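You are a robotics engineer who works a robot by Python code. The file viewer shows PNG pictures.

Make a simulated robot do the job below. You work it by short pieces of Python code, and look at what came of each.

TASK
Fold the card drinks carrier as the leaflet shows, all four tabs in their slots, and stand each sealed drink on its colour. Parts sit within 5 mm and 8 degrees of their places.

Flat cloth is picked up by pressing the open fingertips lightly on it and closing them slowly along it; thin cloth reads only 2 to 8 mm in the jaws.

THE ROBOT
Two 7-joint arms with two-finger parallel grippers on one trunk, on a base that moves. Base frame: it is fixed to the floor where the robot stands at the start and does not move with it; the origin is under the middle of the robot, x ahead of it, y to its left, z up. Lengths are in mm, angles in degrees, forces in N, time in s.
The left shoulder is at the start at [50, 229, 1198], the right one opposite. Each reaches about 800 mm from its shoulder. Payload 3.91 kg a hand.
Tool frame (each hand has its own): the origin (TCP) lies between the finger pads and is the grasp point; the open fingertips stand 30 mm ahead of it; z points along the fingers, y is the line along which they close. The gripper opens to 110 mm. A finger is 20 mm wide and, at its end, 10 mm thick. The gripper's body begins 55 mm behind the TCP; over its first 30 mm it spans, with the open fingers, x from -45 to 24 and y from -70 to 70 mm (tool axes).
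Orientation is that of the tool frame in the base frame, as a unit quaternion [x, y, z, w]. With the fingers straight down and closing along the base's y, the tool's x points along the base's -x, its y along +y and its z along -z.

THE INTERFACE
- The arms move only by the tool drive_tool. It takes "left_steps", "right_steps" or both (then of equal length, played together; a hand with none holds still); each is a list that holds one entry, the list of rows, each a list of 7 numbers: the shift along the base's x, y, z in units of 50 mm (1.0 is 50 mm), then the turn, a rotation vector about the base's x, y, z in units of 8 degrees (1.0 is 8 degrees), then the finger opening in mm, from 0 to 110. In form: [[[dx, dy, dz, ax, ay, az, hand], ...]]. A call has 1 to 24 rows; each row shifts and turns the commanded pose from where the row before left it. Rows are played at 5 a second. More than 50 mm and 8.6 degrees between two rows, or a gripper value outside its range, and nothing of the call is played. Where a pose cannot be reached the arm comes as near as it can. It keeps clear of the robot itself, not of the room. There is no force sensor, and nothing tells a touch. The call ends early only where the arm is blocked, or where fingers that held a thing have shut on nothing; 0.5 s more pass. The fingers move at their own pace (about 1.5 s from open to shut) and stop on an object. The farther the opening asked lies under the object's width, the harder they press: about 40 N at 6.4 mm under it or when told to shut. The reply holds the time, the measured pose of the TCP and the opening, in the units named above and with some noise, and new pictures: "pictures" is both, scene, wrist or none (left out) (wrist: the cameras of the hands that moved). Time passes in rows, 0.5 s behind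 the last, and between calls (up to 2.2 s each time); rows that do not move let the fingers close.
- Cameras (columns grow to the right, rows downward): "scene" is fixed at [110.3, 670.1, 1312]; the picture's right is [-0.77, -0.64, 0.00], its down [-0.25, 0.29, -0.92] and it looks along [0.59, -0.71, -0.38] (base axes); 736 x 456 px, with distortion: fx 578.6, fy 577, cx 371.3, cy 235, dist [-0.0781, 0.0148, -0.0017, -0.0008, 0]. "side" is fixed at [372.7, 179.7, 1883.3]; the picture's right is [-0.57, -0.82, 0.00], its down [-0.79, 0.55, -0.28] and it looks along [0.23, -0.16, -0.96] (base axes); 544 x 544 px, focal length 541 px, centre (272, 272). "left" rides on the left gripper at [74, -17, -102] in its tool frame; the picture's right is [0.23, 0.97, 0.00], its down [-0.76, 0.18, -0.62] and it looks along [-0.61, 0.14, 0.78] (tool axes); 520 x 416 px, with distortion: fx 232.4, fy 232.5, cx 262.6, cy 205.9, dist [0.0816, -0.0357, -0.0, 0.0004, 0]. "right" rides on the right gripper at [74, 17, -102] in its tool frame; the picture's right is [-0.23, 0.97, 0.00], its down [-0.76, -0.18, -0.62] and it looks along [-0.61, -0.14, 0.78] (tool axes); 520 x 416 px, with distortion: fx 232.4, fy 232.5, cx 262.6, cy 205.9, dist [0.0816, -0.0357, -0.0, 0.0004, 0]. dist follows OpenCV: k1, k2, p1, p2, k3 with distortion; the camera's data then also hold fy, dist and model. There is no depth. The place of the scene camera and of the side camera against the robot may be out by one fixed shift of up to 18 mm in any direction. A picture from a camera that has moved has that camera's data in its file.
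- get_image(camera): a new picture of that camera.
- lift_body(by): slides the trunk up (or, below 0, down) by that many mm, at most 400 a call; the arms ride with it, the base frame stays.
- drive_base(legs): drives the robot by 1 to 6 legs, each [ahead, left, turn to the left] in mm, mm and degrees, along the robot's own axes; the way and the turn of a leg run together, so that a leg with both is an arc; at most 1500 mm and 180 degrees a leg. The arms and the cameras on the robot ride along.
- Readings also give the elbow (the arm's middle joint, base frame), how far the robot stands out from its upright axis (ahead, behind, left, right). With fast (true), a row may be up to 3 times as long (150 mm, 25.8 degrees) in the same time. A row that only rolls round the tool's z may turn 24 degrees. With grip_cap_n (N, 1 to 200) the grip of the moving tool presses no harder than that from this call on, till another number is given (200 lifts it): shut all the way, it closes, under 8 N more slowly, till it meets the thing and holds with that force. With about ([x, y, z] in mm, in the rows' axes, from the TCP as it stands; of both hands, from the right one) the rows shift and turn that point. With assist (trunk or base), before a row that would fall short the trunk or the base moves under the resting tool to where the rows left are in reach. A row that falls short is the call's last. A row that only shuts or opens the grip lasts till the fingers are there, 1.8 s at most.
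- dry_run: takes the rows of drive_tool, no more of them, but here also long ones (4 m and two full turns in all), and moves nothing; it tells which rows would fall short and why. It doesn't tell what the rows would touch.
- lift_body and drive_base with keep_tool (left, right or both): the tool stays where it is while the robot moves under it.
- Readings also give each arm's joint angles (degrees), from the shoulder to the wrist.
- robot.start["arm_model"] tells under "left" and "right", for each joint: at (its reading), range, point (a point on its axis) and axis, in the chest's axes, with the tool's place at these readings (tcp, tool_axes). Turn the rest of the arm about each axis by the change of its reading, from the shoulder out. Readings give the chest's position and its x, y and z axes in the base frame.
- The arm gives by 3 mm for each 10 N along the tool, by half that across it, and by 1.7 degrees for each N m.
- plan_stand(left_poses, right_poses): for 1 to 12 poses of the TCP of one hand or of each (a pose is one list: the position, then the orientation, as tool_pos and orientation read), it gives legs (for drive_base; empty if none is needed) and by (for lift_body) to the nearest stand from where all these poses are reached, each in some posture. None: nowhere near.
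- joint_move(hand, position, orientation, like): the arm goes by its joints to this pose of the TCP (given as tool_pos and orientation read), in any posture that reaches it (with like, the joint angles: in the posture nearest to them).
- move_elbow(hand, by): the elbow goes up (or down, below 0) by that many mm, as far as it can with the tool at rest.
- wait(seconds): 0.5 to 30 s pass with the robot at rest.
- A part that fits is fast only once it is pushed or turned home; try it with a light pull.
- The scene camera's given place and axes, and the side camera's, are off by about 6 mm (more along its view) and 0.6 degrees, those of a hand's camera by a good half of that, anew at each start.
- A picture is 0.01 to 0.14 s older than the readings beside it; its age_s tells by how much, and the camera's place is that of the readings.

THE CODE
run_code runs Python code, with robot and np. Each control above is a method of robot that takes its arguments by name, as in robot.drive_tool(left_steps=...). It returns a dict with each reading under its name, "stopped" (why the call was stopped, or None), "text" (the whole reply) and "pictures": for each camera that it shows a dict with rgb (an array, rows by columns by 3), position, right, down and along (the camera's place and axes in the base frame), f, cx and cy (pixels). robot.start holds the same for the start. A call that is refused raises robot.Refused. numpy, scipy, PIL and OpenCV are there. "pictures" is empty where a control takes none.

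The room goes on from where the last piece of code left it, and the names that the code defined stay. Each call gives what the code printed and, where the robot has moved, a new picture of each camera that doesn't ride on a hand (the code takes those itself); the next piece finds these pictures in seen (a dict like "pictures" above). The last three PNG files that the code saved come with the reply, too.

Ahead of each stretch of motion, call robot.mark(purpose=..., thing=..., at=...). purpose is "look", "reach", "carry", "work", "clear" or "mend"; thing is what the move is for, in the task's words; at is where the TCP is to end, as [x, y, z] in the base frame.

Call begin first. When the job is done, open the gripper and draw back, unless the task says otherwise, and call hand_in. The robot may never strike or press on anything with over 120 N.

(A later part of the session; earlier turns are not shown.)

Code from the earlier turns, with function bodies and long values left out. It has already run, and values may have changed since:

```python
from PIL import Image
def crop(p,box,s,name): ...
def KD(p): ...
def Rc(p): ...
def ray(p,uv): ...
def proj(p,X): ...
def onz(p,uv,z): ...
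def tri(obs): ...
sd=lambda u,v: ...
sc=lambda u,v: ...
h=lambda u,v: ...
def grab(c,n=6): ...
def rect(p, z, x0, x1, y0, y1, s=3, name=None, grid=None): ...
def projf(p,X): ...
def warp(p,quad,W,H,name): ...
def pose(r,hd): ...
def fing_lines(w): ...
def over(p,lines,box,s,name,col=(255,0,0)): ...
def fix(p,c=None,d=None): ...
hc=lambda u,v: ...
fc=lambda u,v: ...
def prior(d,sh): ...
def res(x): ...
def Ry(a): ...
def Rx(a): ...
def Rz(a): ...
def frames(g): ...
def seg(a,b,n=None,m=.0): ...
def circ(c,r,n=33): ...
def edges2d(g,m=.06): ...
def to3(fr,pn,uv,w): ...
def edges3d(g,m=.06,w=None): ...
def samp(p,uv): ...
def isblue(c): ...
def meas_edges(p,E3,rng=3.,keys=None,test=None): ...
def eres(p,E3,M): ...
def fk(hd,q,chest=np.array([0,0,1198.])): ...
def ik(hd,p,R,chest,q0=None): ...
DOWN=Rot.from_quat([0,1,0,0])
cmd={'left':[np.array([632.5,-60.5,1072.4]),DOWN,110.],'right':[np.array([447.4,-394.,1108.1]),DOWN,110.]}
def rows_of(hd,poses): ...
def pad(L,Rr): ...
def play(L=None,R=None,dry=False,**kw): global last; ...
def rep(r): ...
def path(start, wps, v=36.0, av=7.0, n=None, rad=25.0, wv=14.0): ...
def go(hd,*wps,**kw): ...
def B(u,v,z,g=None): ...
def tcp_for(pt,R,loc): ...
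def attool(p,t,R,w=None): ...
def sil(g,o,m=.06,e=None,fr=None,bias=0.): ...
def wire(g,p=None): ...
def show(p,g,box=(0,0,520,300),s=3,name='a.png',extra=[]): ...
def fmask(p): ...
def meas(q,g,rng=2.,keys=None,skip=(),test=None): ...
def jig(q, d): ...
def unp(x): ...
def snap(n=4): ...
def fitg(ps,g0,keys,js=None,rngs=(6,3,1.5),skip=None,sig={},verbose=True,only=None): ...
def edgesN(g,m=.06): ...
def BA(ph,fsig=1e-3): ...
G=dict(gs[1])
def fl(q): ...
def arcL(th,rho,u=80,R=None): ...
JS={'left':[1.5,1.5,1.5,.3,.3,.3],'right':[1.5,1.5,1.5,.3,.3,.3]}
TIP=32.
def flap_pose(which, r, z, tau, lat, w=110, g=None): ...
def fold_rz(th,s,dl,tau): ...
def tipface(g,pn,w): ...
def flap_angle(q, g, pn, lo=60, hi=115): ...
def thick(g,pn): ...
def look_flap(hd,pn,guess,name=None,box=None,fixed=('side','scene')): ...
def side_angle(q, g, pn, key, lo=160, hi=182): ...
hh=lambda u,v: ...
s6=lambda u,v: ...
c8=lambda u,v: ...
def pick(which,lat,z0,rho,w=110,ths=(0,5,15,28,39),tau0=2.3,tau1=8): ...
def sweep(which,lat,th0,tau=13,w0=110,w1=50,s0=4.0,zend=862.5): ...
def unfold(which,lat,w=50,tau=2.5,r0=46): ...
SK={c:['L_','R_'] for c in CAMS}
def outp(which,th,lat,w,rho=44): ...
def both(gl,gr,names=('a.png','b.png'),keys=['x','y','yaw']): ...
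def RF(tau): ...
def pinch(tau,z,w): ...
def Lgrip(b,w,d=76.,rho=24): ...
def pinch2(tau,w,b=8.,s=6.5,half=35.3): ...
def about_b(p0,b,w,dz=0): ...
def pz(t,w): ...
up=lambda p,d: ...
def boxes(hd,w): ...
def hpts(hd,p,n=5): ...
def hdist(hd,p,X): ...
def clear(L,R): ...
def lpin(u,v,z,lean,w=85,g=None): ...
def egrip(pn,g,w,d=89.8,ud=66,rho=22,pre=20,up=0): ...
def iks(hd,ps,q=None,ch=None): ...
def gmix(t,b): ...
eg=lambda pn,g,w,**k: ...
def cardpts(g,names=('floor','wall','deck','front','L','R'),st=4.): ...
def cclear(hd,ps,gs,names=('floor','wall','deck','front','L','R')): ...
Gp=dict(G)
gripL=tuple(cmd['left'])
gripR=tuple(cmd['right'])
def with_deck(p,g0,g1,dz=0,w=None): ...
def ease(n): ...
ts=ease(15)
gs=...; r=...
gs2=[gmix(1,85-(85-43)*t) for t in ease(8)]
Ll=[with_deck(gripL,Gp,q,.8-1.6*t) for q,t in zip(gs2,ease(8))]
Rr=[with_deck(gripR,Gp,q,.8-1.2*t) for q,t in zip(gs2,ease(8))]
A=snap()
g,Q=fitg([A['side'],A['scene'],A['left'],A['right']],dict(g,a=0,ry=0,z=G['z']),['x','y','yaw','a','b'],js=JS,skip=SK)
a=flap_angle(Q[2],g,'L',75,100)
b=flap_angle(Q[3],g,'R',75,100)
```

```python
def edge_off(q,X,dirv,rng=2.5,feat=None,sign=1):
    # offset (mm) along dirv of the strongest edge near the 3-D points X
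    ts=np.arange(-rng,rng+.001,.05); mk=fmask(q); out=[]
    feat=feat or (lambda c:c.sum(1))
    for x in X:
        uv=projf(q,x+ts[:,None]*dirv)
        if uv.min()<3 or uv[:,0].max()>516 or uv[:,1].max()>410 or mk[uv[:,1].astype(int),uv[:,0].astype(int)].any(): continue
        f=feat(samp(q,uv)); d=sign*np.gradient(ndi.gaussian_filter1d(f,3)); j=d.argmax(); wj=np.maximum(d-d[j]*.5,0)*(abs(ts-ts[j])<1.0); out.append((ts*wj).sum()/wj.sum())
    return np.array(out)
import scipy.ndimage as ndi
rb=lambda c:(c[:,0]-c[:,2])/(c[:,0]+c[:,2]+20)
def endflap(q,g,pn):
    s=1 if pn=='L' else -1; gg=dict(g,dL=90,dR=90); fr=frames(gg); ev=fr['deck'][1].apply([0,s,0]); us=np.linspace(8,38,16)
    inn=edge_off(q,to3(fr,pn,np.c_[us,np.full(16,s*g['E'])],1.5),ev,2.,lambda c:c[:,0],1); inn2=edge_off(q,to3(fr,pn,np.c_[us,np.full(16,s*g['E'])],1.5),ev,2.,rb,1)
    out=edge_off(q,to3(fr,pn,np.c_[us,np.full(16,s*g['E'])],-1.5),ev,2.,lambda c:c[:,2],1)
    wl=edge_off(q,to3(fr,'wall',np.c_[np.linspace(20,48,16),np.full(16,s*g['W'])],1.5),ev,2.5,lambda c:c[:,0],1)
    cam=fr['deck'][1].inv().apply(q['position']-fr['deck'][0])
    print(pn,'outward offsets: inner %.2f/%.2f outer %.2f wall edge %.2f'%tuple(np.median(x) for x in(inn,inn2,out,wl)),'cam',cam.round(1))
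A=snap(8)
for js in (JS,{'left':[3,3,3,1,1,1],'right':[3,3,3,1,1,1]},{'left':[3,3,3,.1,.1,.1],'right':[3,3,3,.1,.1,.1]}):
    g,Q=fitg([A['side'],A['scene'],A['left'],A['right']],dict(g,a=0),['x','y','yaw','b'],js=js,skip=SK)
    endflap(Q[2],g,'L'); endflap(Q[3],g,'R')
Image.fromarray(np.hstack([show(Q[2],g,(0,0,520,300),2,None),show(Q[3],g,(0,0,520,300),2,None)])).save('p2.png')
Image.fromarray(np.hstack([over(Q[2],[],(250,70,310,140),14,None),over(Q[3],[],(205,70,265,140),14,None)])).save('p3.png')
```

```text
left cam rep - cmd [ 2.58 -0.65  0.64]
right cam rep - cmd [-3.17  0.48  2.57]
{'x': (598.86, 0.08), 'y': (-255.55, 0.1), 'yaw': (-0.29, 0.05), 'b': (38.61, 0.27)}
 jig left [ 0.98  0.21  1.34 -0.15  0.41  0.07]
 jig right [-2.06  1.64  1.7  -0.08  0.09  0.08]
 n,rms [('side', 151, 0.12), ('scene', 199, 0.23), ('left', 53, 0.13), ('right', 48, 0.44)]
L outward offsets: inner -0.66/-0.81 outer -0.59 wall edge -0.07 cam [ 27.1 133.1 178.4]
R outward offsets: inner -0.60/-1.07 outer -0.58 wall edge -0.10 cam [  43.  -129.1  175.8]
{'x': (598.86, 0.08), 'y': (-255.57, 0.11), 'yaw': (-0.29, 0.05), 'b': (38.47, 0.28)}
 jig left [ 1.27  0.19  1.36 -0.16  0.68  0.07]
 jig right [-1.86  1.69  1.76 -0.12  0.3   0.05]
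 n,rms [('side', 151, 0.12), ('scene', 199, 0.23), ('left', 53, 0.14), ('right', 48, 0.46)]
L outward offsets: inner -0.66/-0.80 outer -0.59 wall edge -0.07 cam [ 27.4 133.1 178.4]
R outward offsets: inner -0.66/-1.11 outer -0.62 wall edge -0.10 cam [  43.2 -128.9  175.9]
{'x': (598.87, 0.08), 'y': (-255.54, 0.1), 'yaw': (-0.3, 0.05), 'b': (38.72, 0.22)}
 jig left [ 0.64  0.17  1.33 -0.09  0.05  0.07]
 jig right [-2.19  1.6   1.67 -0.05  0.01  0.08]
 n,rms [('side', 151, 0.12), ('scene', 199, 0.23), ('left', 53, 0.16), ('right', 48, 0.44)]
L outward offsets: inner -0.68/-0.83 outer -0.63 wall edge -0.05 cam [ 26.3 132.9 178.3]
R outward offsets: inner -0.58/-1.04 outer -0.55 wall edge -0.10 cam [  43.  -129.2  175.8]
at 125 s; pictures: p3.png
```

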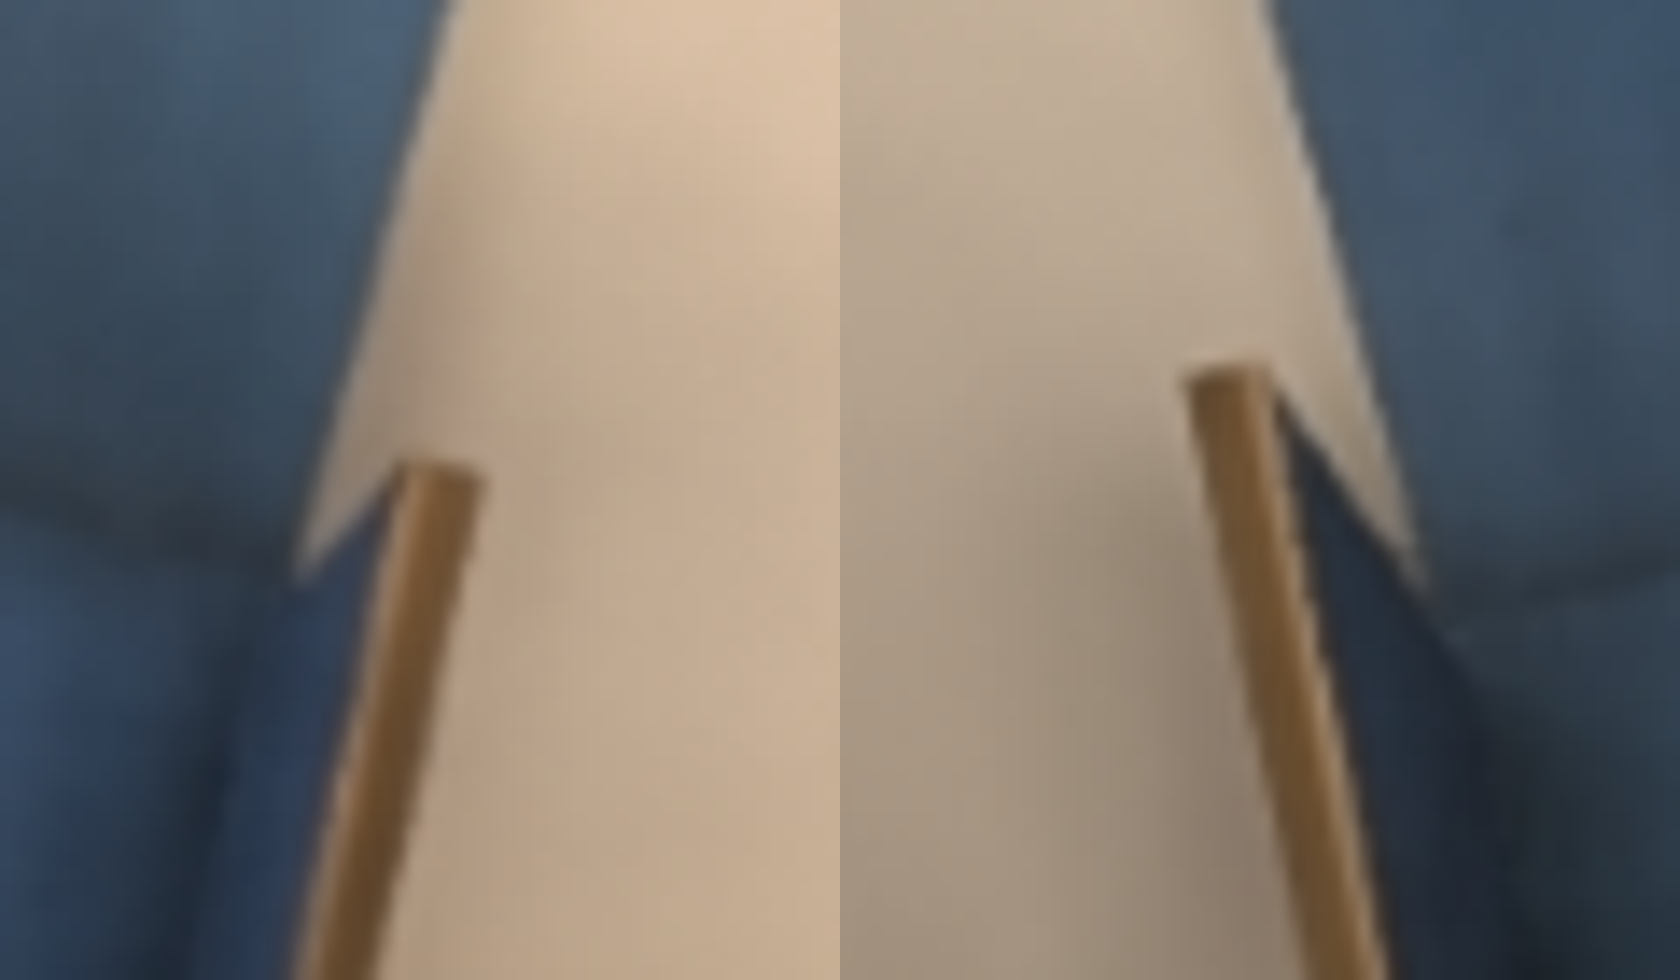

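```python
G.update(x=598.87,y=-255.55,yaw=-.29,a=0.,b=38.6,c=89.,dL=90.6,dR=90.6)
def rimpin(vc,w,pen,lean=10.,uin=-110.8,g=None):
    # the fingers' end faces lie on the floor's front edge; uin: their far edge; pen: mm pressed along the tool
    g=g or G; R=Rz(g['yaw'])*Ry(-lean)*DOWN; z=g['z']+(uin+g['FD'])*np.tan(np.radians(lean))
    return (tcp_for(B(uin,vc,z,g),R,[-10,0,TIP])+R.apply([0,0,pen]),R,w)
def pusher(a,b,lean,s=88.,pen=0.,g=None,vc=0.,w=85):
    # lean>0: hand leans toward the robot. s: place of the fingertips' near edge on the deck
    g=dict(g or G,a=a,b=b); fr=frames(g); R=Rz(g['yaw'])*Ry(-lean)*DOWN; rel=a+b-lean; n=fr['deck'][1].apply([0,0,1]); C=g['D']+1.
    if rel<90: p=tcp_for(to3(fr,'deck',[C,vc],-1.5)[0],R,[10,0,TIP-(C-s)]); n=R.apply([1,0,0])
    elif rel<180: p=tcp_for(to3(fr,'deck',[s,vc],-1.5)[0],R,[10,0,TIP])
    else: p=tcp_for(to3(fr,'deck',[s-20,vc],-1.5)[0],R,[-10,0,TIP])
    return (p+n*pen,R,w)
prof=[(0,38.6,14),(1,48,14),(4,57,13),(12,62,10),(21,66,6),(30,72,2),(38,79,-2),(46,85,-6),(53,89,-10),(60,90,-13),(68,90,-16),(76,90,-19),(83,90,-21),(90,90,-22)]
PP=[pusher(*p) for p in prof]; gs=[dict(G,a=p[0],b=p[1]) for p in prof]
for vc,w in((60,100),(75,100),(88,110)):
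    print(vc,w); clear([rimpin(vc,w,0)],PP)
cclear('right',PP,gs); cclear('right',PP,gs,('front',)); cclear('left',[rimpin(75,100,0)]*len(gs),gs,('front','deck','L'))
iks('right',PP[::2]+PP[-1:]); iks('left',[rimpin(88,110,0)])
Image.fromarray(A['scene']['rgb'][0:300,330:736]).resize((1624,1200),Image.BICUBIC).save('p1.png')
```

```text
60 100
hands [110, 96, 82, 70, 54, 35, 19, 5, -2, -8, -13, -17, -21, -21]
lowest [942, 942, 942, 942, 942, 942, 942, 942, 942, 942, 942, 942, 942, 942]
75 100
hands [110, 96, 82, 70, 54, 35, 19, 5, -2, -8, -13, -17, -19, -19]
lowest [942, 942, 942, 942, 942, 942, 942, 942, 942, 942, 942, 942, 942, 942]
88 110
hands [110, 96, 82, 70, 54, 35, 19, 5, -2, -6, -6, -6, -6, -6]
lowest [942, 942, 942, 942, 942, 942, 942, 942, 942, 942, 942, 942, 942, 942]
right to card [0, 0, 0, 0, 0, 0, 1, 1, 1, 0, 0, 0, 1, 1]
right to card [0, 0, 0, 0, 0, 3, 8, 13, 15, 16, 16, 17, 18, 20]
left to card [132, 127, 119, 112, 92, 61, 33, 22, 24, 21, 14, 9, 4, 3]
right [ 743. -256.  940.] [  93.    1. -114.   53.  -84.   65. -127.] 0.0 elbow [ 490. -459. 1204.]
right [ 712. -256.  971.] [  99.    6. -113.   65.  -84.   67. -121.] 0.0 elbow [ 488. -483. 1234.]
right [ 665. -256.  999.] [ 103.    9. -111.   74.  -78.   73. -118.] 0.0 elbow [ 483. -500. 1255.]
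right [ 614. -256. 1003.] [ 103.   12. -109.   81.  -72.   77. -115.] 0.0 elbow [ 481. -514. 1259.]
right [ 578. -255.  987.] [ 101.   12. -109.   83.  -68.   79. -114.] 0.0 elbow [ 482. -518. 1247.]
right [ 556. -255.  972.] [  98.   12. -109.   84.  -65.   80. -115.] 0.0 elbow [ 484. -518. 1232.]
right [ 540. -255.  956.] [  96.   12. -109.   83.  -62.   81. -115.] 0.0 elbow [ 486. -517. 1218.]
right [ 534. -255.  948.] [  95.   12. -109.   84.  -62.   81. -115.] 0.0 elbow [ 486. -517. 1213.]
left [ 473. -167.  892.] [  99.   22. -124.  124. -111.   63.  -74.] 0.0 elbow [ 471.   91. 1231.]
at 125 s; pictures: p1.png
```

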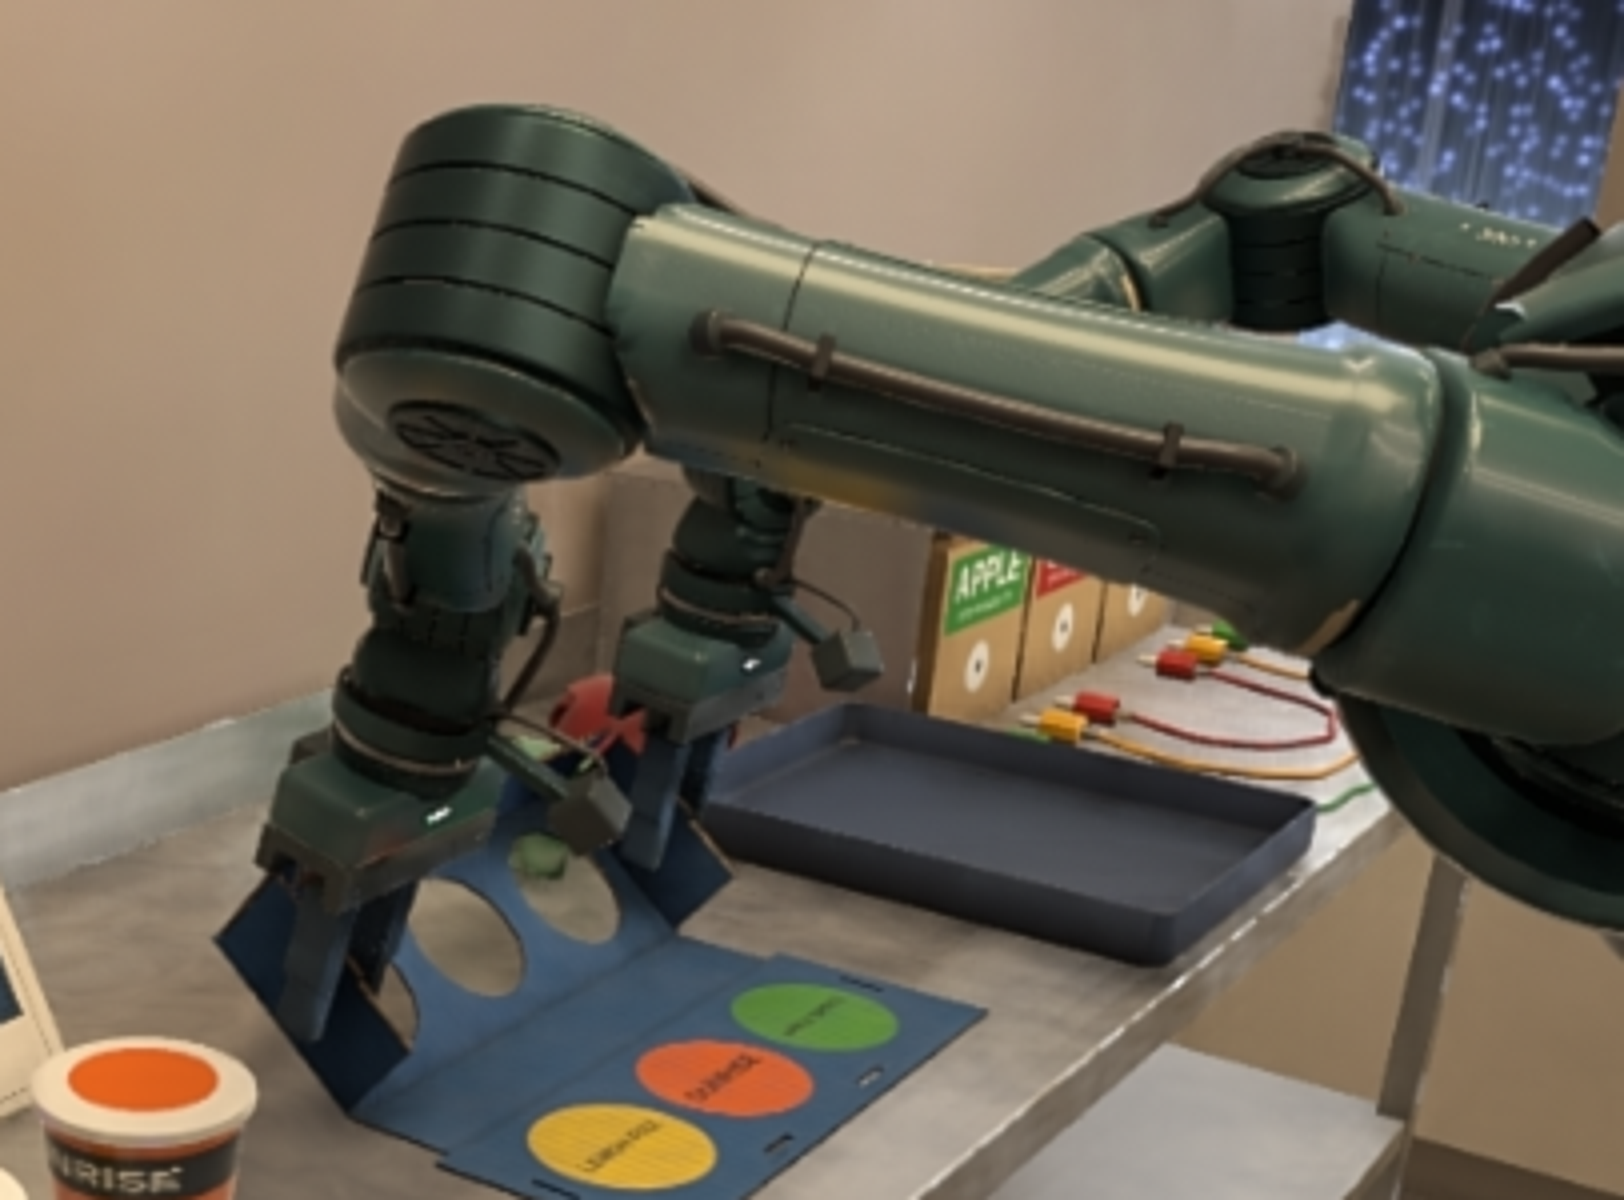

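```python
prof=[(0,38.6,14),(.5,44,14),(2,52,14),(6,59,13),(13,63,10),(21,67,5),(29,72,-1),(36,77,-8),(42,82,-15),(48,86,-22),(53,89,-28),(57,90,-32),(60,90,-34),(68,90,-37),(76,90,-39),(83,90,-40),(90,90,-40)]
PP=[pusher(*p,s=92) for p in prof]; gs=[dict(G,a=p[0],b=p[1]) for p in prof]
for vc,w in((0,40),(40,100),(60,100)):
    print(vc,w); clear([rimpin(vc,w,0)],PP)
cclear('right',PP,gs); iks('right',PP[::4])
l0=tuple(cmd['left']); r0=tuple(cmd['right']); nd=frames(G)['deck'][1].apply([0,0,1])
pin=rimpin(47.5,70,5.5); pin0=rimpin(47.5,70,-8)
Ll=path(l0,[(l0[0]+nd*40,None,30),(l0[0]+nd*46+[-45,-4,0],None,34),rimpin(47.5,70,-45),pin0],n=15,rad=25)
st=pusher(0,38.6,14,s=92,pen=-7)
Rr=path(r0,[(r0[0]+[-17,0,48],None,30),(r0[0]+[-10,4,90],None,34),([745,st[0][1]-25,1024],st[1],85),(st[0]+[2,0,40],st[1],85),st],n=15,rad=25)
cclear('left',Ll,G);cclear('right',Rr,G); clear(Ll,Rr); play(Ll,Rr,dry=True)
for hd,q in(('left',Ll),('right',Rr)):
    r=np.array(rows_of(hd,q)); print(np.round(np.linalg.norm(r[:,:3],axis=1)*50),np.round(np.linalg.norm(r[:,3:6],axis=1)*8,1))
play(Ll[2::4]+[pin]*len(PP),Rr[2::4]+PP,dry=True);
```

```text
0 40
hands [109, 101, 89, 76, 66, 54, 44, 39, 38, 39, 42, 44, 42, 34, 30, 28, 21]
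lowest [942, 942, 942, 942, 942, 942, 942, 942, 942, 942, 942, 942, 942, 942, 942, 942, 942]
40 100
hands [109, 101, 89, 76, 66, 54, 44, 39, 38, 39, 42, 43, 39, 29, 24, 22, 21]
lowest [942, 942, 942, 942, 942, 942, 942, 942, 942, 942, 942, 942, 942, 942, 942, 942, 942]
60 100
hands [109, 101, 89, 76, 66, 54, 44, 39, 38, 39, 42, 43, 39, 29, 24, 22, 21]
lowest [942, 942, 942, 942, 942, 942, 942, 942, 942, 942, 942, 942, 942, 942, 942, 942, 942]
right to card [0, 0, 0, 0, 0, 0, 0, 1, 1, 1, 0, 0, 0, 1, 1, 1, 1]
right [ 742. -256.  944.] [  94.    2. -114.   53.  -84.   65. -127.] 0.0 elbow [ 490. -460. 1207.]
right [ 685. -256.  993.] [ 102.    8. -112.   71.  -81.   70. -118.] 0.0 elbow [ 484. -495. 1251.]
right [ 606. -256. 1001.] [  99.    9. -106.   70.  -64.   87. -122.] 0.0 elbow [ 486. -499. 1237.]
right [ 574. -255.  975.] [  91.    6. -105.   60.  -54.   98. -127.] 0.0 elbow [ 490. -481. 1195.]
right [ 540. -255.  946.] [  87.    7. -106.   64.  -52.   97. -125.] 0.0 elbow [ 489. -488. 1173.]
left to card [13, 13, 15, 26, 36, 44, 55, 62, 57, 52, 48, 43, 29, 15, 8]
right to card [13, 13, 17, 30, 32, 25, 21, 20, 26, 37, 39, 30, 16, 9, 7]
hands [185, 185, 183, 180, 166, 139, 114, 89, 74, 82, 102, 118, 122, 119, 118]
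lowest [987, 1001, 1011, 1015, 1015, 1012, 1008, 1004, 1000, 995, 991, 985, 970, 956, 949]
DRY every row is in reach
[ 9. 17. 20. 21. 21. 21. 22. 22. 22. 22. 22. 20. 16. 14.  7.] [0.  0.  0.  0.  0.1 0.7 0.7 0.7 0.7 0.7 0.7 0.7 0.2 0.  0. ]
[10. 20. 24. 24. 19. 24. 25. 25. 25. 25. 22. 24. 24. 17.  8.] [0.  0.  0.  0.  0.4 0.8 0.8 0.8 0.8 0.8 0.5 0.  0.  0.  0. ]
DRY every row is in reach
at 125 s; pictures: scene, side
```

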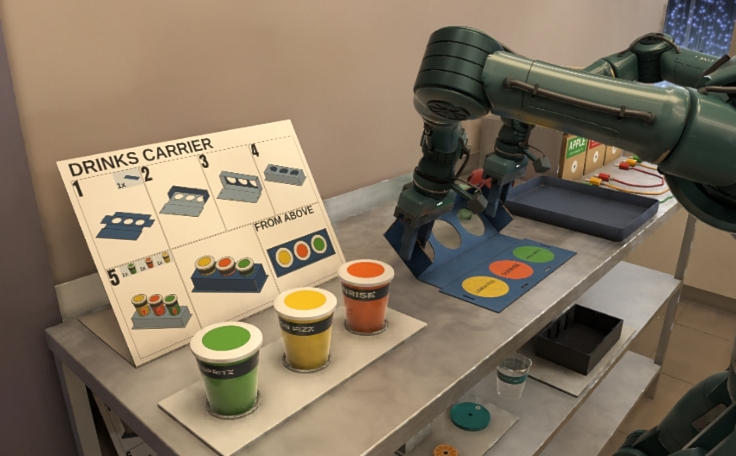

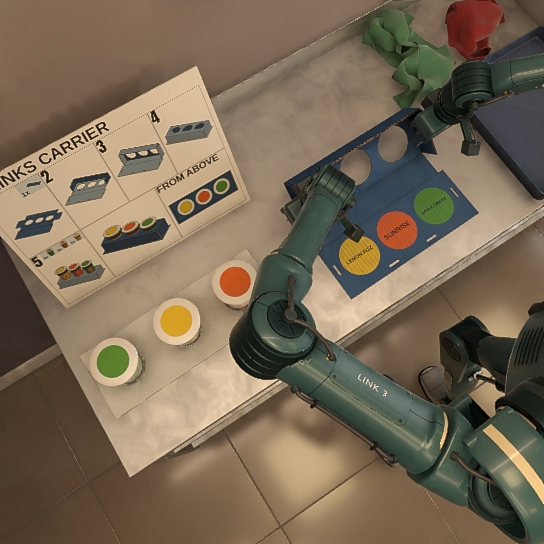

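```python
VC,WP=35,100
pin0=rimpin(VC,WP,-7)
Ll=path(l0,[(l0[0]+nd*40,None,30),(l0[0]+nd*46+[-45,-4,0],None,36),rimpin(VC,WP,-45),pin0],n=15,rad=25)
cclear('left',Ll,G); clear(Ll,Rr)
robot.mark(purpose='reach',thing='floor rim and deck of the drinks carrier',at=Rr[-1][0].tolist())
play(Ll,Rr)
A=snap()
g,Q=fitg([A['side'],A['scene'],A['left'],A['right']],dict(G),['x','y','yaw','b','c'],js=JS)
Image.fromarray(np.hstack([show(Q[2],g,(0,0,520,300),2,None),show(Q[3],g,(0,0,520,300),2,None)])).save('p2.png')
```

```text
left to card [13, 13, 16, 27, 37, 45, 57, 61, 57, 52, 48, 43, 29, 14, 7]
hands [185, 185, 183, 179, 165, 136, 110, 84, 69, 81, 102, 118, 122, 119, 118]
lowest [988, 1001, 1012, 1015, 1014, 1012, 1007, 1003, 999, 995, 991, 985, 970, 955, 948]
left cmd [ 471.63 -219.91  898.97] err [0.07 0.81 0.13] fk err [0.54 0.29 4.1 ] rot [-0.19  0.02 -0.19] w 100.3 q [ 102.8   10.6 -123.6  118.  -104.5   59.5  -69.9]
right cmd [ 749.19 -256.31  945.76] err [-2.39  0.71  0.54] fk err [-1.84 -0.    4.53] rot [-0.17  0.11 -0.19] w 85.0 q [  93.1    0.8 -112.4   51.   -84.6   66.  -128.4]
t 128.2 chest [128.6, -240.1, 1194.0] [-414.0, 89.0]
left cam rep - cmd [ 0.74 -0.25  0.23]
right cam rep - cmd [-0.8   0.72  1.47]
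{'x': (598.79, 0.11), 'y': (-255.41, 0.13), 'yaw': (-0.26, 0.05), 'b': (38.43, 0.26), 'c': (89.0, 20.0)}
 jig left [-0.12  0.49 -0.02 -0.26 -0.63  0.02]
 jig right [-2.19  1.38  0.18 -0.17  0.44 -0.03]
 n,rms [('side', 83, 0.12), ('scene', 154, 0.19), ('left', 60, 0.13), ('right', 46, 0.25)]
at 128 s; pictures: scene, side
```

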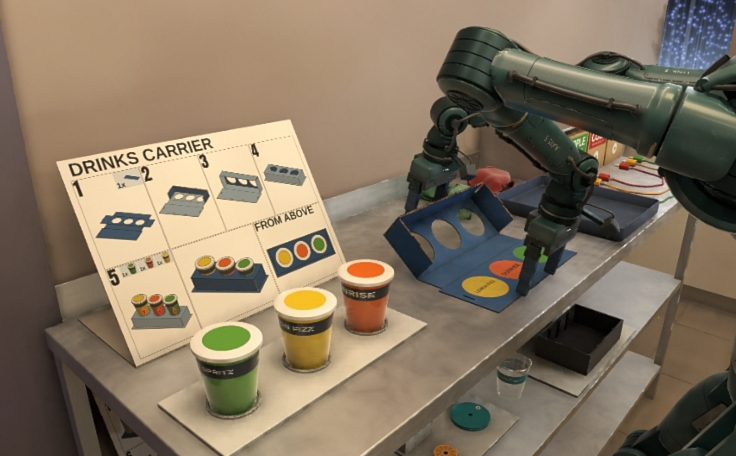

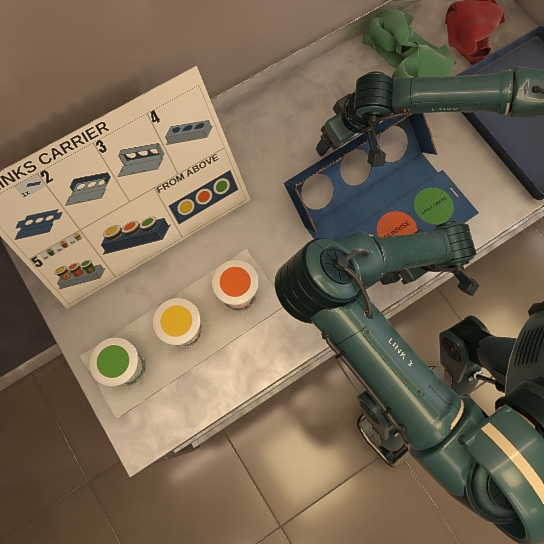

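View /p2.png

```text
The path /p2.png does not exist. Please provide a valid path.
```

```python
import os; print(os.getcwd())
G.update(x=598.82,y=-255.47,yaw=-.28)
robot.mark(purpose='work',thing='floor of the drinks carrier',at=rimpin(VC,WP,5.5)[0].tolist())
play([rimpin(VC,WP,p) for p in(-1,3,5.5)],None)
A=snap()
g,Q=fitg([A['side'],A['scene'],A['left'],A['right']],dict(G),['x','y','yaw','b'],js=JS)
Image.fromarray(np.hstack([show(Q[2],g,(0,0,520,300),1.7,None),show(Q[3],g,(0,0,520,300),1.7,None)])).save('p2.png')
```

```text
/workdir/runs/start0
left cmd [ 473.74 -219.86  886.66] err [-0.14  1.06  5.14] fk err [1.01 0.69 8.16] rot [-0.19 -0.1  -0.2 ] w 100.3 q [ 101.7   10.3 -124.3  117.  -105.6   59.2  -69.8]
right cmd [ 749.19 -256.31  945.76] err [-2.99  0.31  1.54] fk err [-1.87  0.45  4.52] rot [-0.17  0.11 -0.19] w 85.0 q [  93.1    0.8 -112.4   51.   -84.5   65.9 -128.4]
t 129.1 chest [129.4, -241.6, 1194.4] [-414.0, 89.0]
left cam rep - cmd [ 1.63 -0.28  5.74]
right cam rep - cmd [-1.9   0.72  1.97]
{'x': (598.89, 0.11), 'y': (-255.39, 0.12), 'yaw': (-0.33, 0.05), 'b': (38.76, 0.25)}
 jig left [-0.13  0.51  5.28 -0.17 -0.48 -0.  ]
 jig right [-2.92  1.5   0.64 -0.1   0.22 -0.03]
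 n,rms [('side', 88, 0.13), ('scene', 149, 0.14), ('left', 50, 0.13), ('right', 45, 0.26)]
at 129 s; pictures: scene, side, p2.png
```

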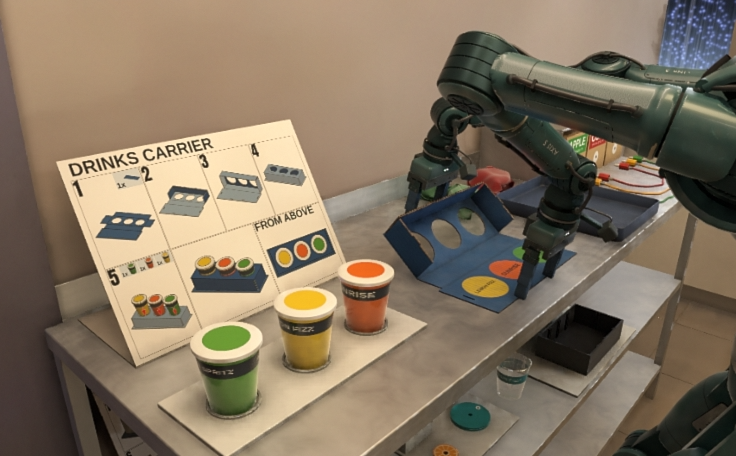

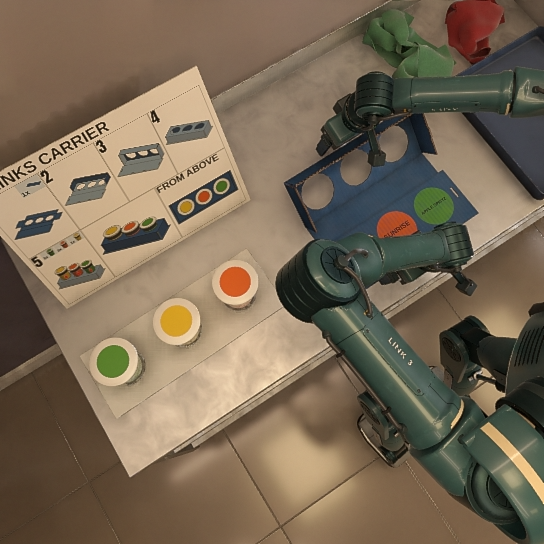

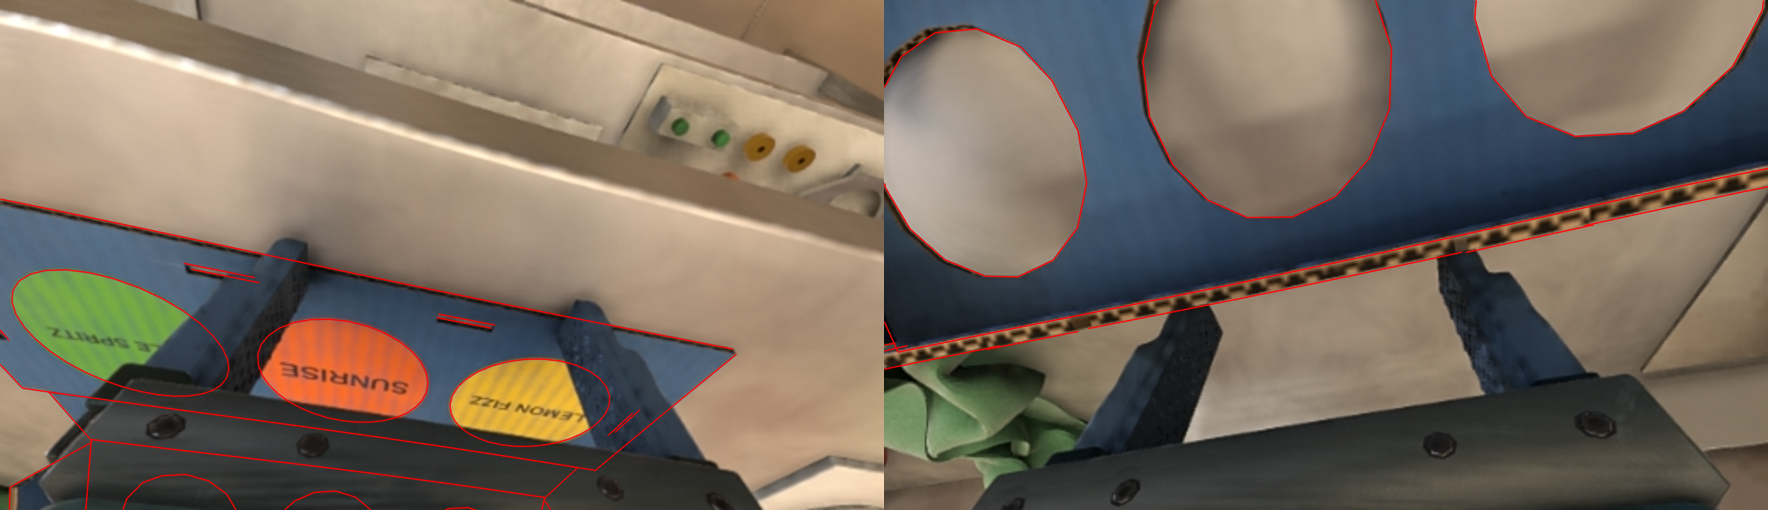

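```python
pf=np.array(prof[:13],float); sp=np.r_[0,np.cumsum([np.linalg.norm(PP[i+1][0]-PP[i][0]) for i in range(12)])]
ss=ease(16)*sp[-1]; pi=[[np.interp(s,sp,pf[:,k]) for k in range(3)] for s in ss]
Rr=[pusher(0,38.6,14,s=92,pen=-2)]+[pusher(*p,s=92) for p in pi]
r=np.array(rows_of('right',Rr)); print(np.round(np.linalg.norm(r[:,:3],axis=1)*50),np.round(np.linalg.norm(r[:,3:6],axis=1)*8,1))
robot.mark(purpose='work',thing='back wall of the drinks carrier',at=Rr[-1][0].tolist())
play(None,Rr)
A=snap()
JP=dict(JS,left=[1.5,1.5,6,.3,.5,.3])
g,Q=fitg([A['side'],A['scene'],A['left'],A['right']],dict(G,a=60,b=90),['x','y','yaw','a','b','c'],js=JP,rngs=(10,6,3,1.5))
Image.fromarray(np.vstack([np.hstack([show(Q[2],g,(0,0,520,300),1.5,None),show(Q[3],g,(0,0,520,300),1.5,None)]),np.hstack([show(Q[1],g,(370,170,630,320),3,None),show(Q[0],g,(260,150,520,300),3,None)])])).save('p2.png')
```

```text
[ 5.  7. 11. 14. 14. 14. 14. 14. 14. 15. 13. 14. 14. 14. 14.  9.  4.] [0.  0.  0.  0.  0.6 1.2 1.8 2.7 2.9 3.7 4.5 5.5 5.9 6.3 6.4 4.3 2.1]
left cmd [ 473.74 -219.86  886.66] err [-8.04  1.16  4.94] fk err [-5.33 -0.29  8.99] rot [-0.16  0.71 -0.54] w 100.3 q [ 101.7   10.3 -124.   117.6 -104.8   59.1  -69.9]
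right cmd [ 573.61 -255.35  975.33] err [2.39 2.35 7.27] fk err [ 3.06  1.14 12.08] rot [ 0.13 -0.17 -0.48] w 85.0 q [  92.5    5.1 -106.2   59.6  -52.5   98.2 -127.4]
t 133.0 chest [127.4, -240.4, 1195.2] [-414.0, 89.0]
left cam rep - cmd [-6.57  1.12  5.24]
right cam rep - cmd [2.02 0.13 9.23]
{'x': (598.1, 0.35), 'y': (-263.24, 0.76), 'yaw': (-0.69, 0.13), 'a': (59.09, 0.97), 'b': (88.53, 0.59), 'c': (94.77, 0.35)}
 jig left [ -0.34 -14.61  -4.04   0.06   0.02  -0.1 ]
 jig right [-0.12 -6.25  8.32 -0.14 -1.24 -0.42]
 n,rms [('side', 23, 0.48), ('scene', 12, 0.43), ('left', 10, 0.08), ('right', 46, 0.68)]
at 133 s; pictures: scene, side, p2.png
```

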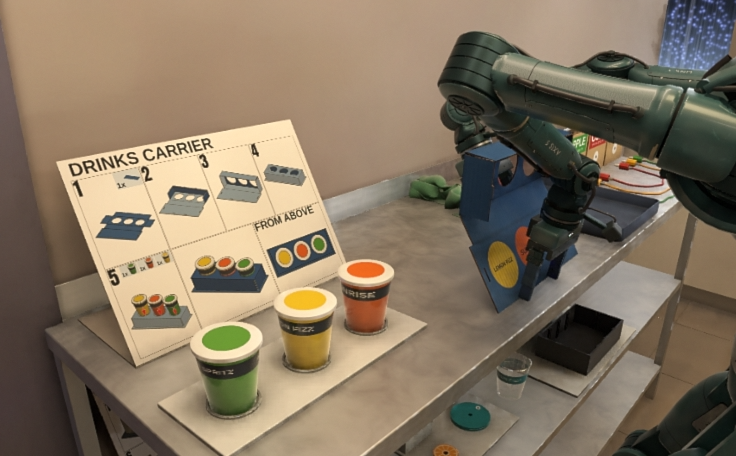

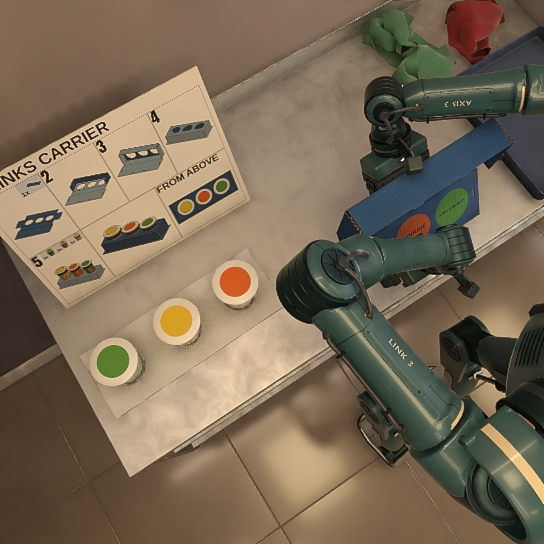

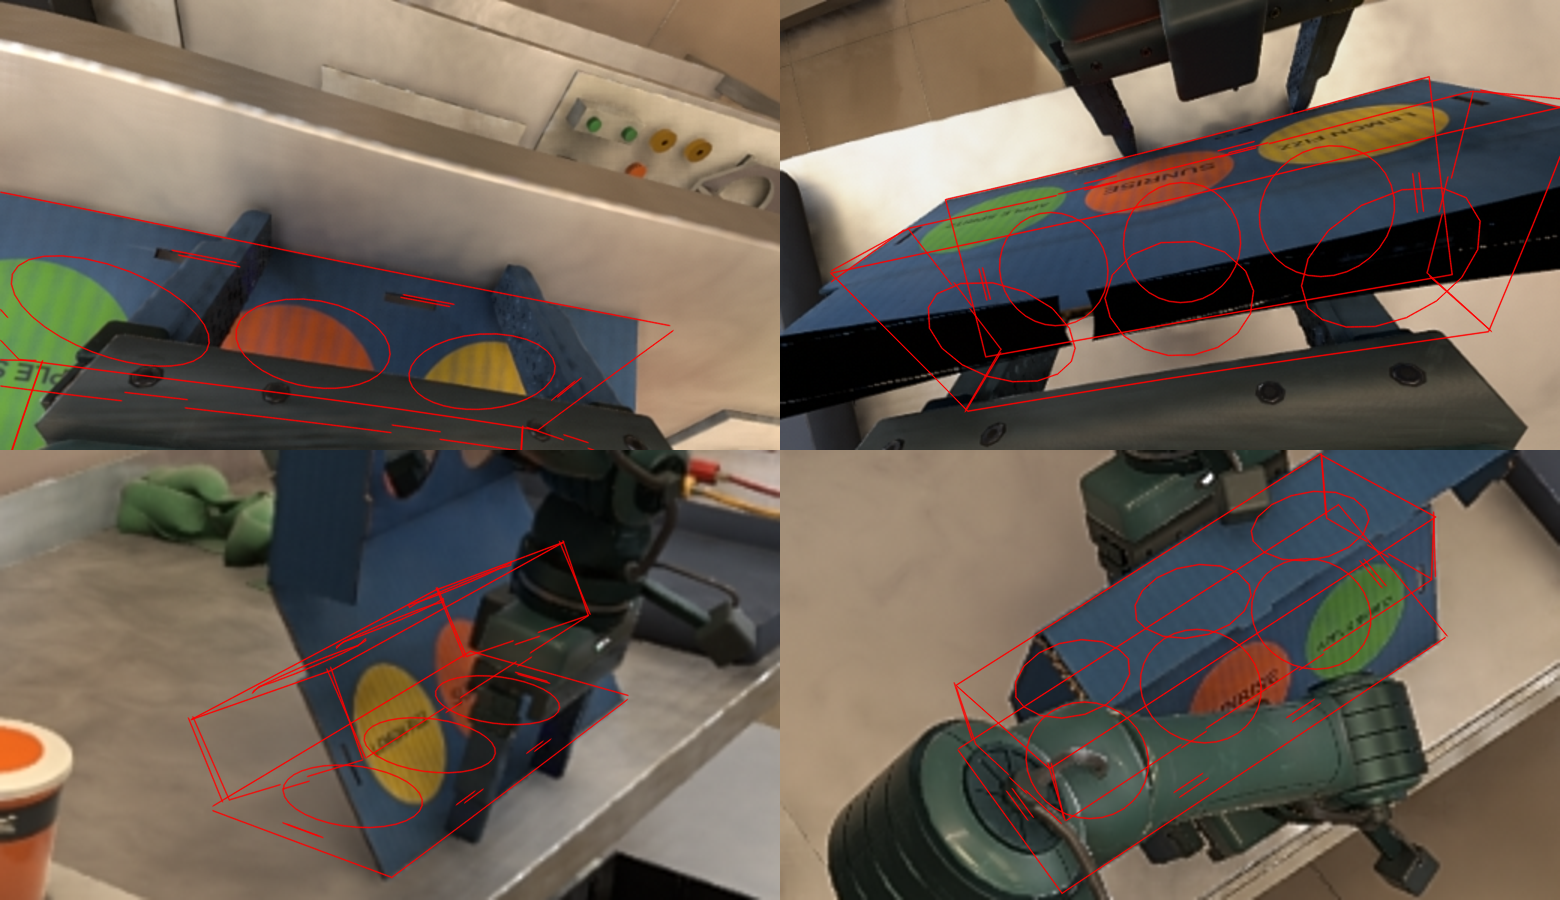

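```python
Atip=A; Rfwd=list(Rr)
im=np.hstack([np.array(Image.fromarray(A['scene']['rgb'][90:330,420:620]).resize((900,1080),Image.BICUBIC)),np.array(Image.fromarray(A['side']['rgb'][70:310,320:520]).resize((900,1080),Image.BICUBIC))])
Image.fromarray(im).save('p2.png')
```

```text
at 133 s; pictures: p2.png
```

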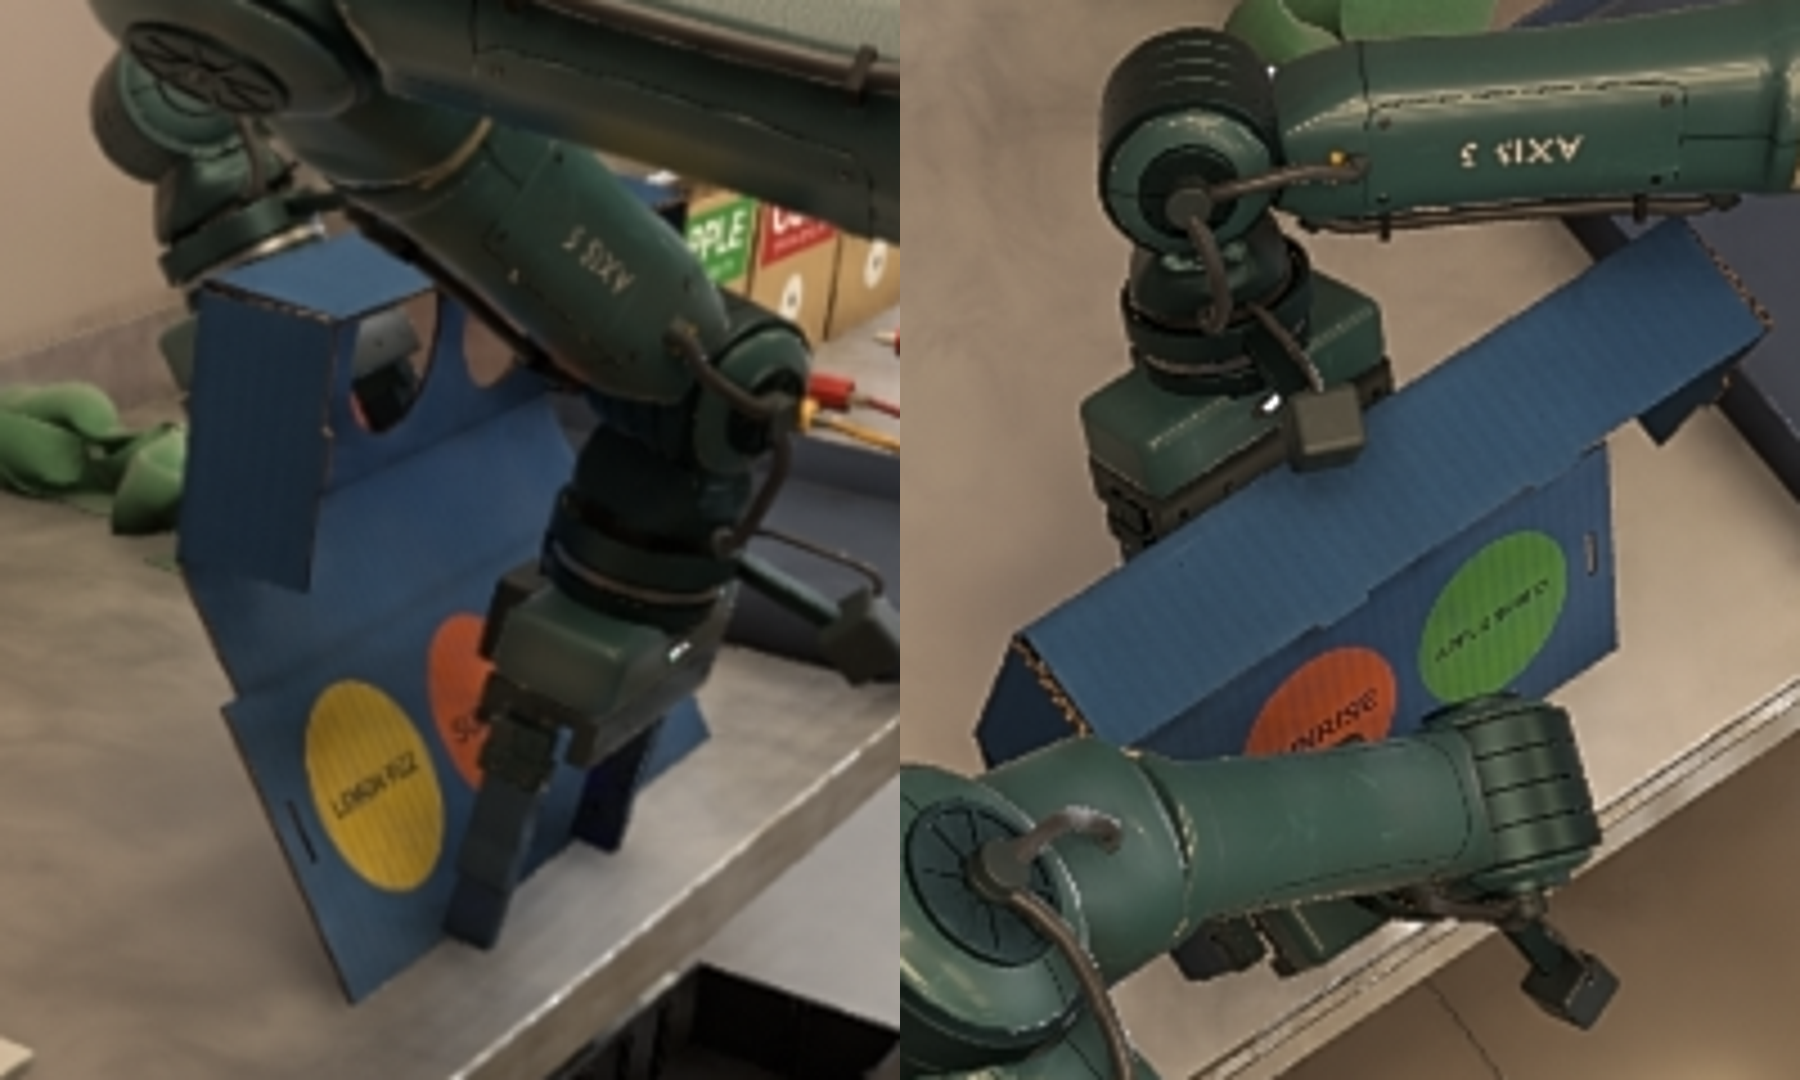

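```python
gm=lambda x:(255*(x/255.)**.6).astype(np.uint8)
Image.fromarray(gm(np.hstack([A['left']['rgb'],A['right']['rgb']]))).resize((1872,749),Image.BICUBIC).save('p3.png')
```

```text
at 133 s; pictures: p3.png
```

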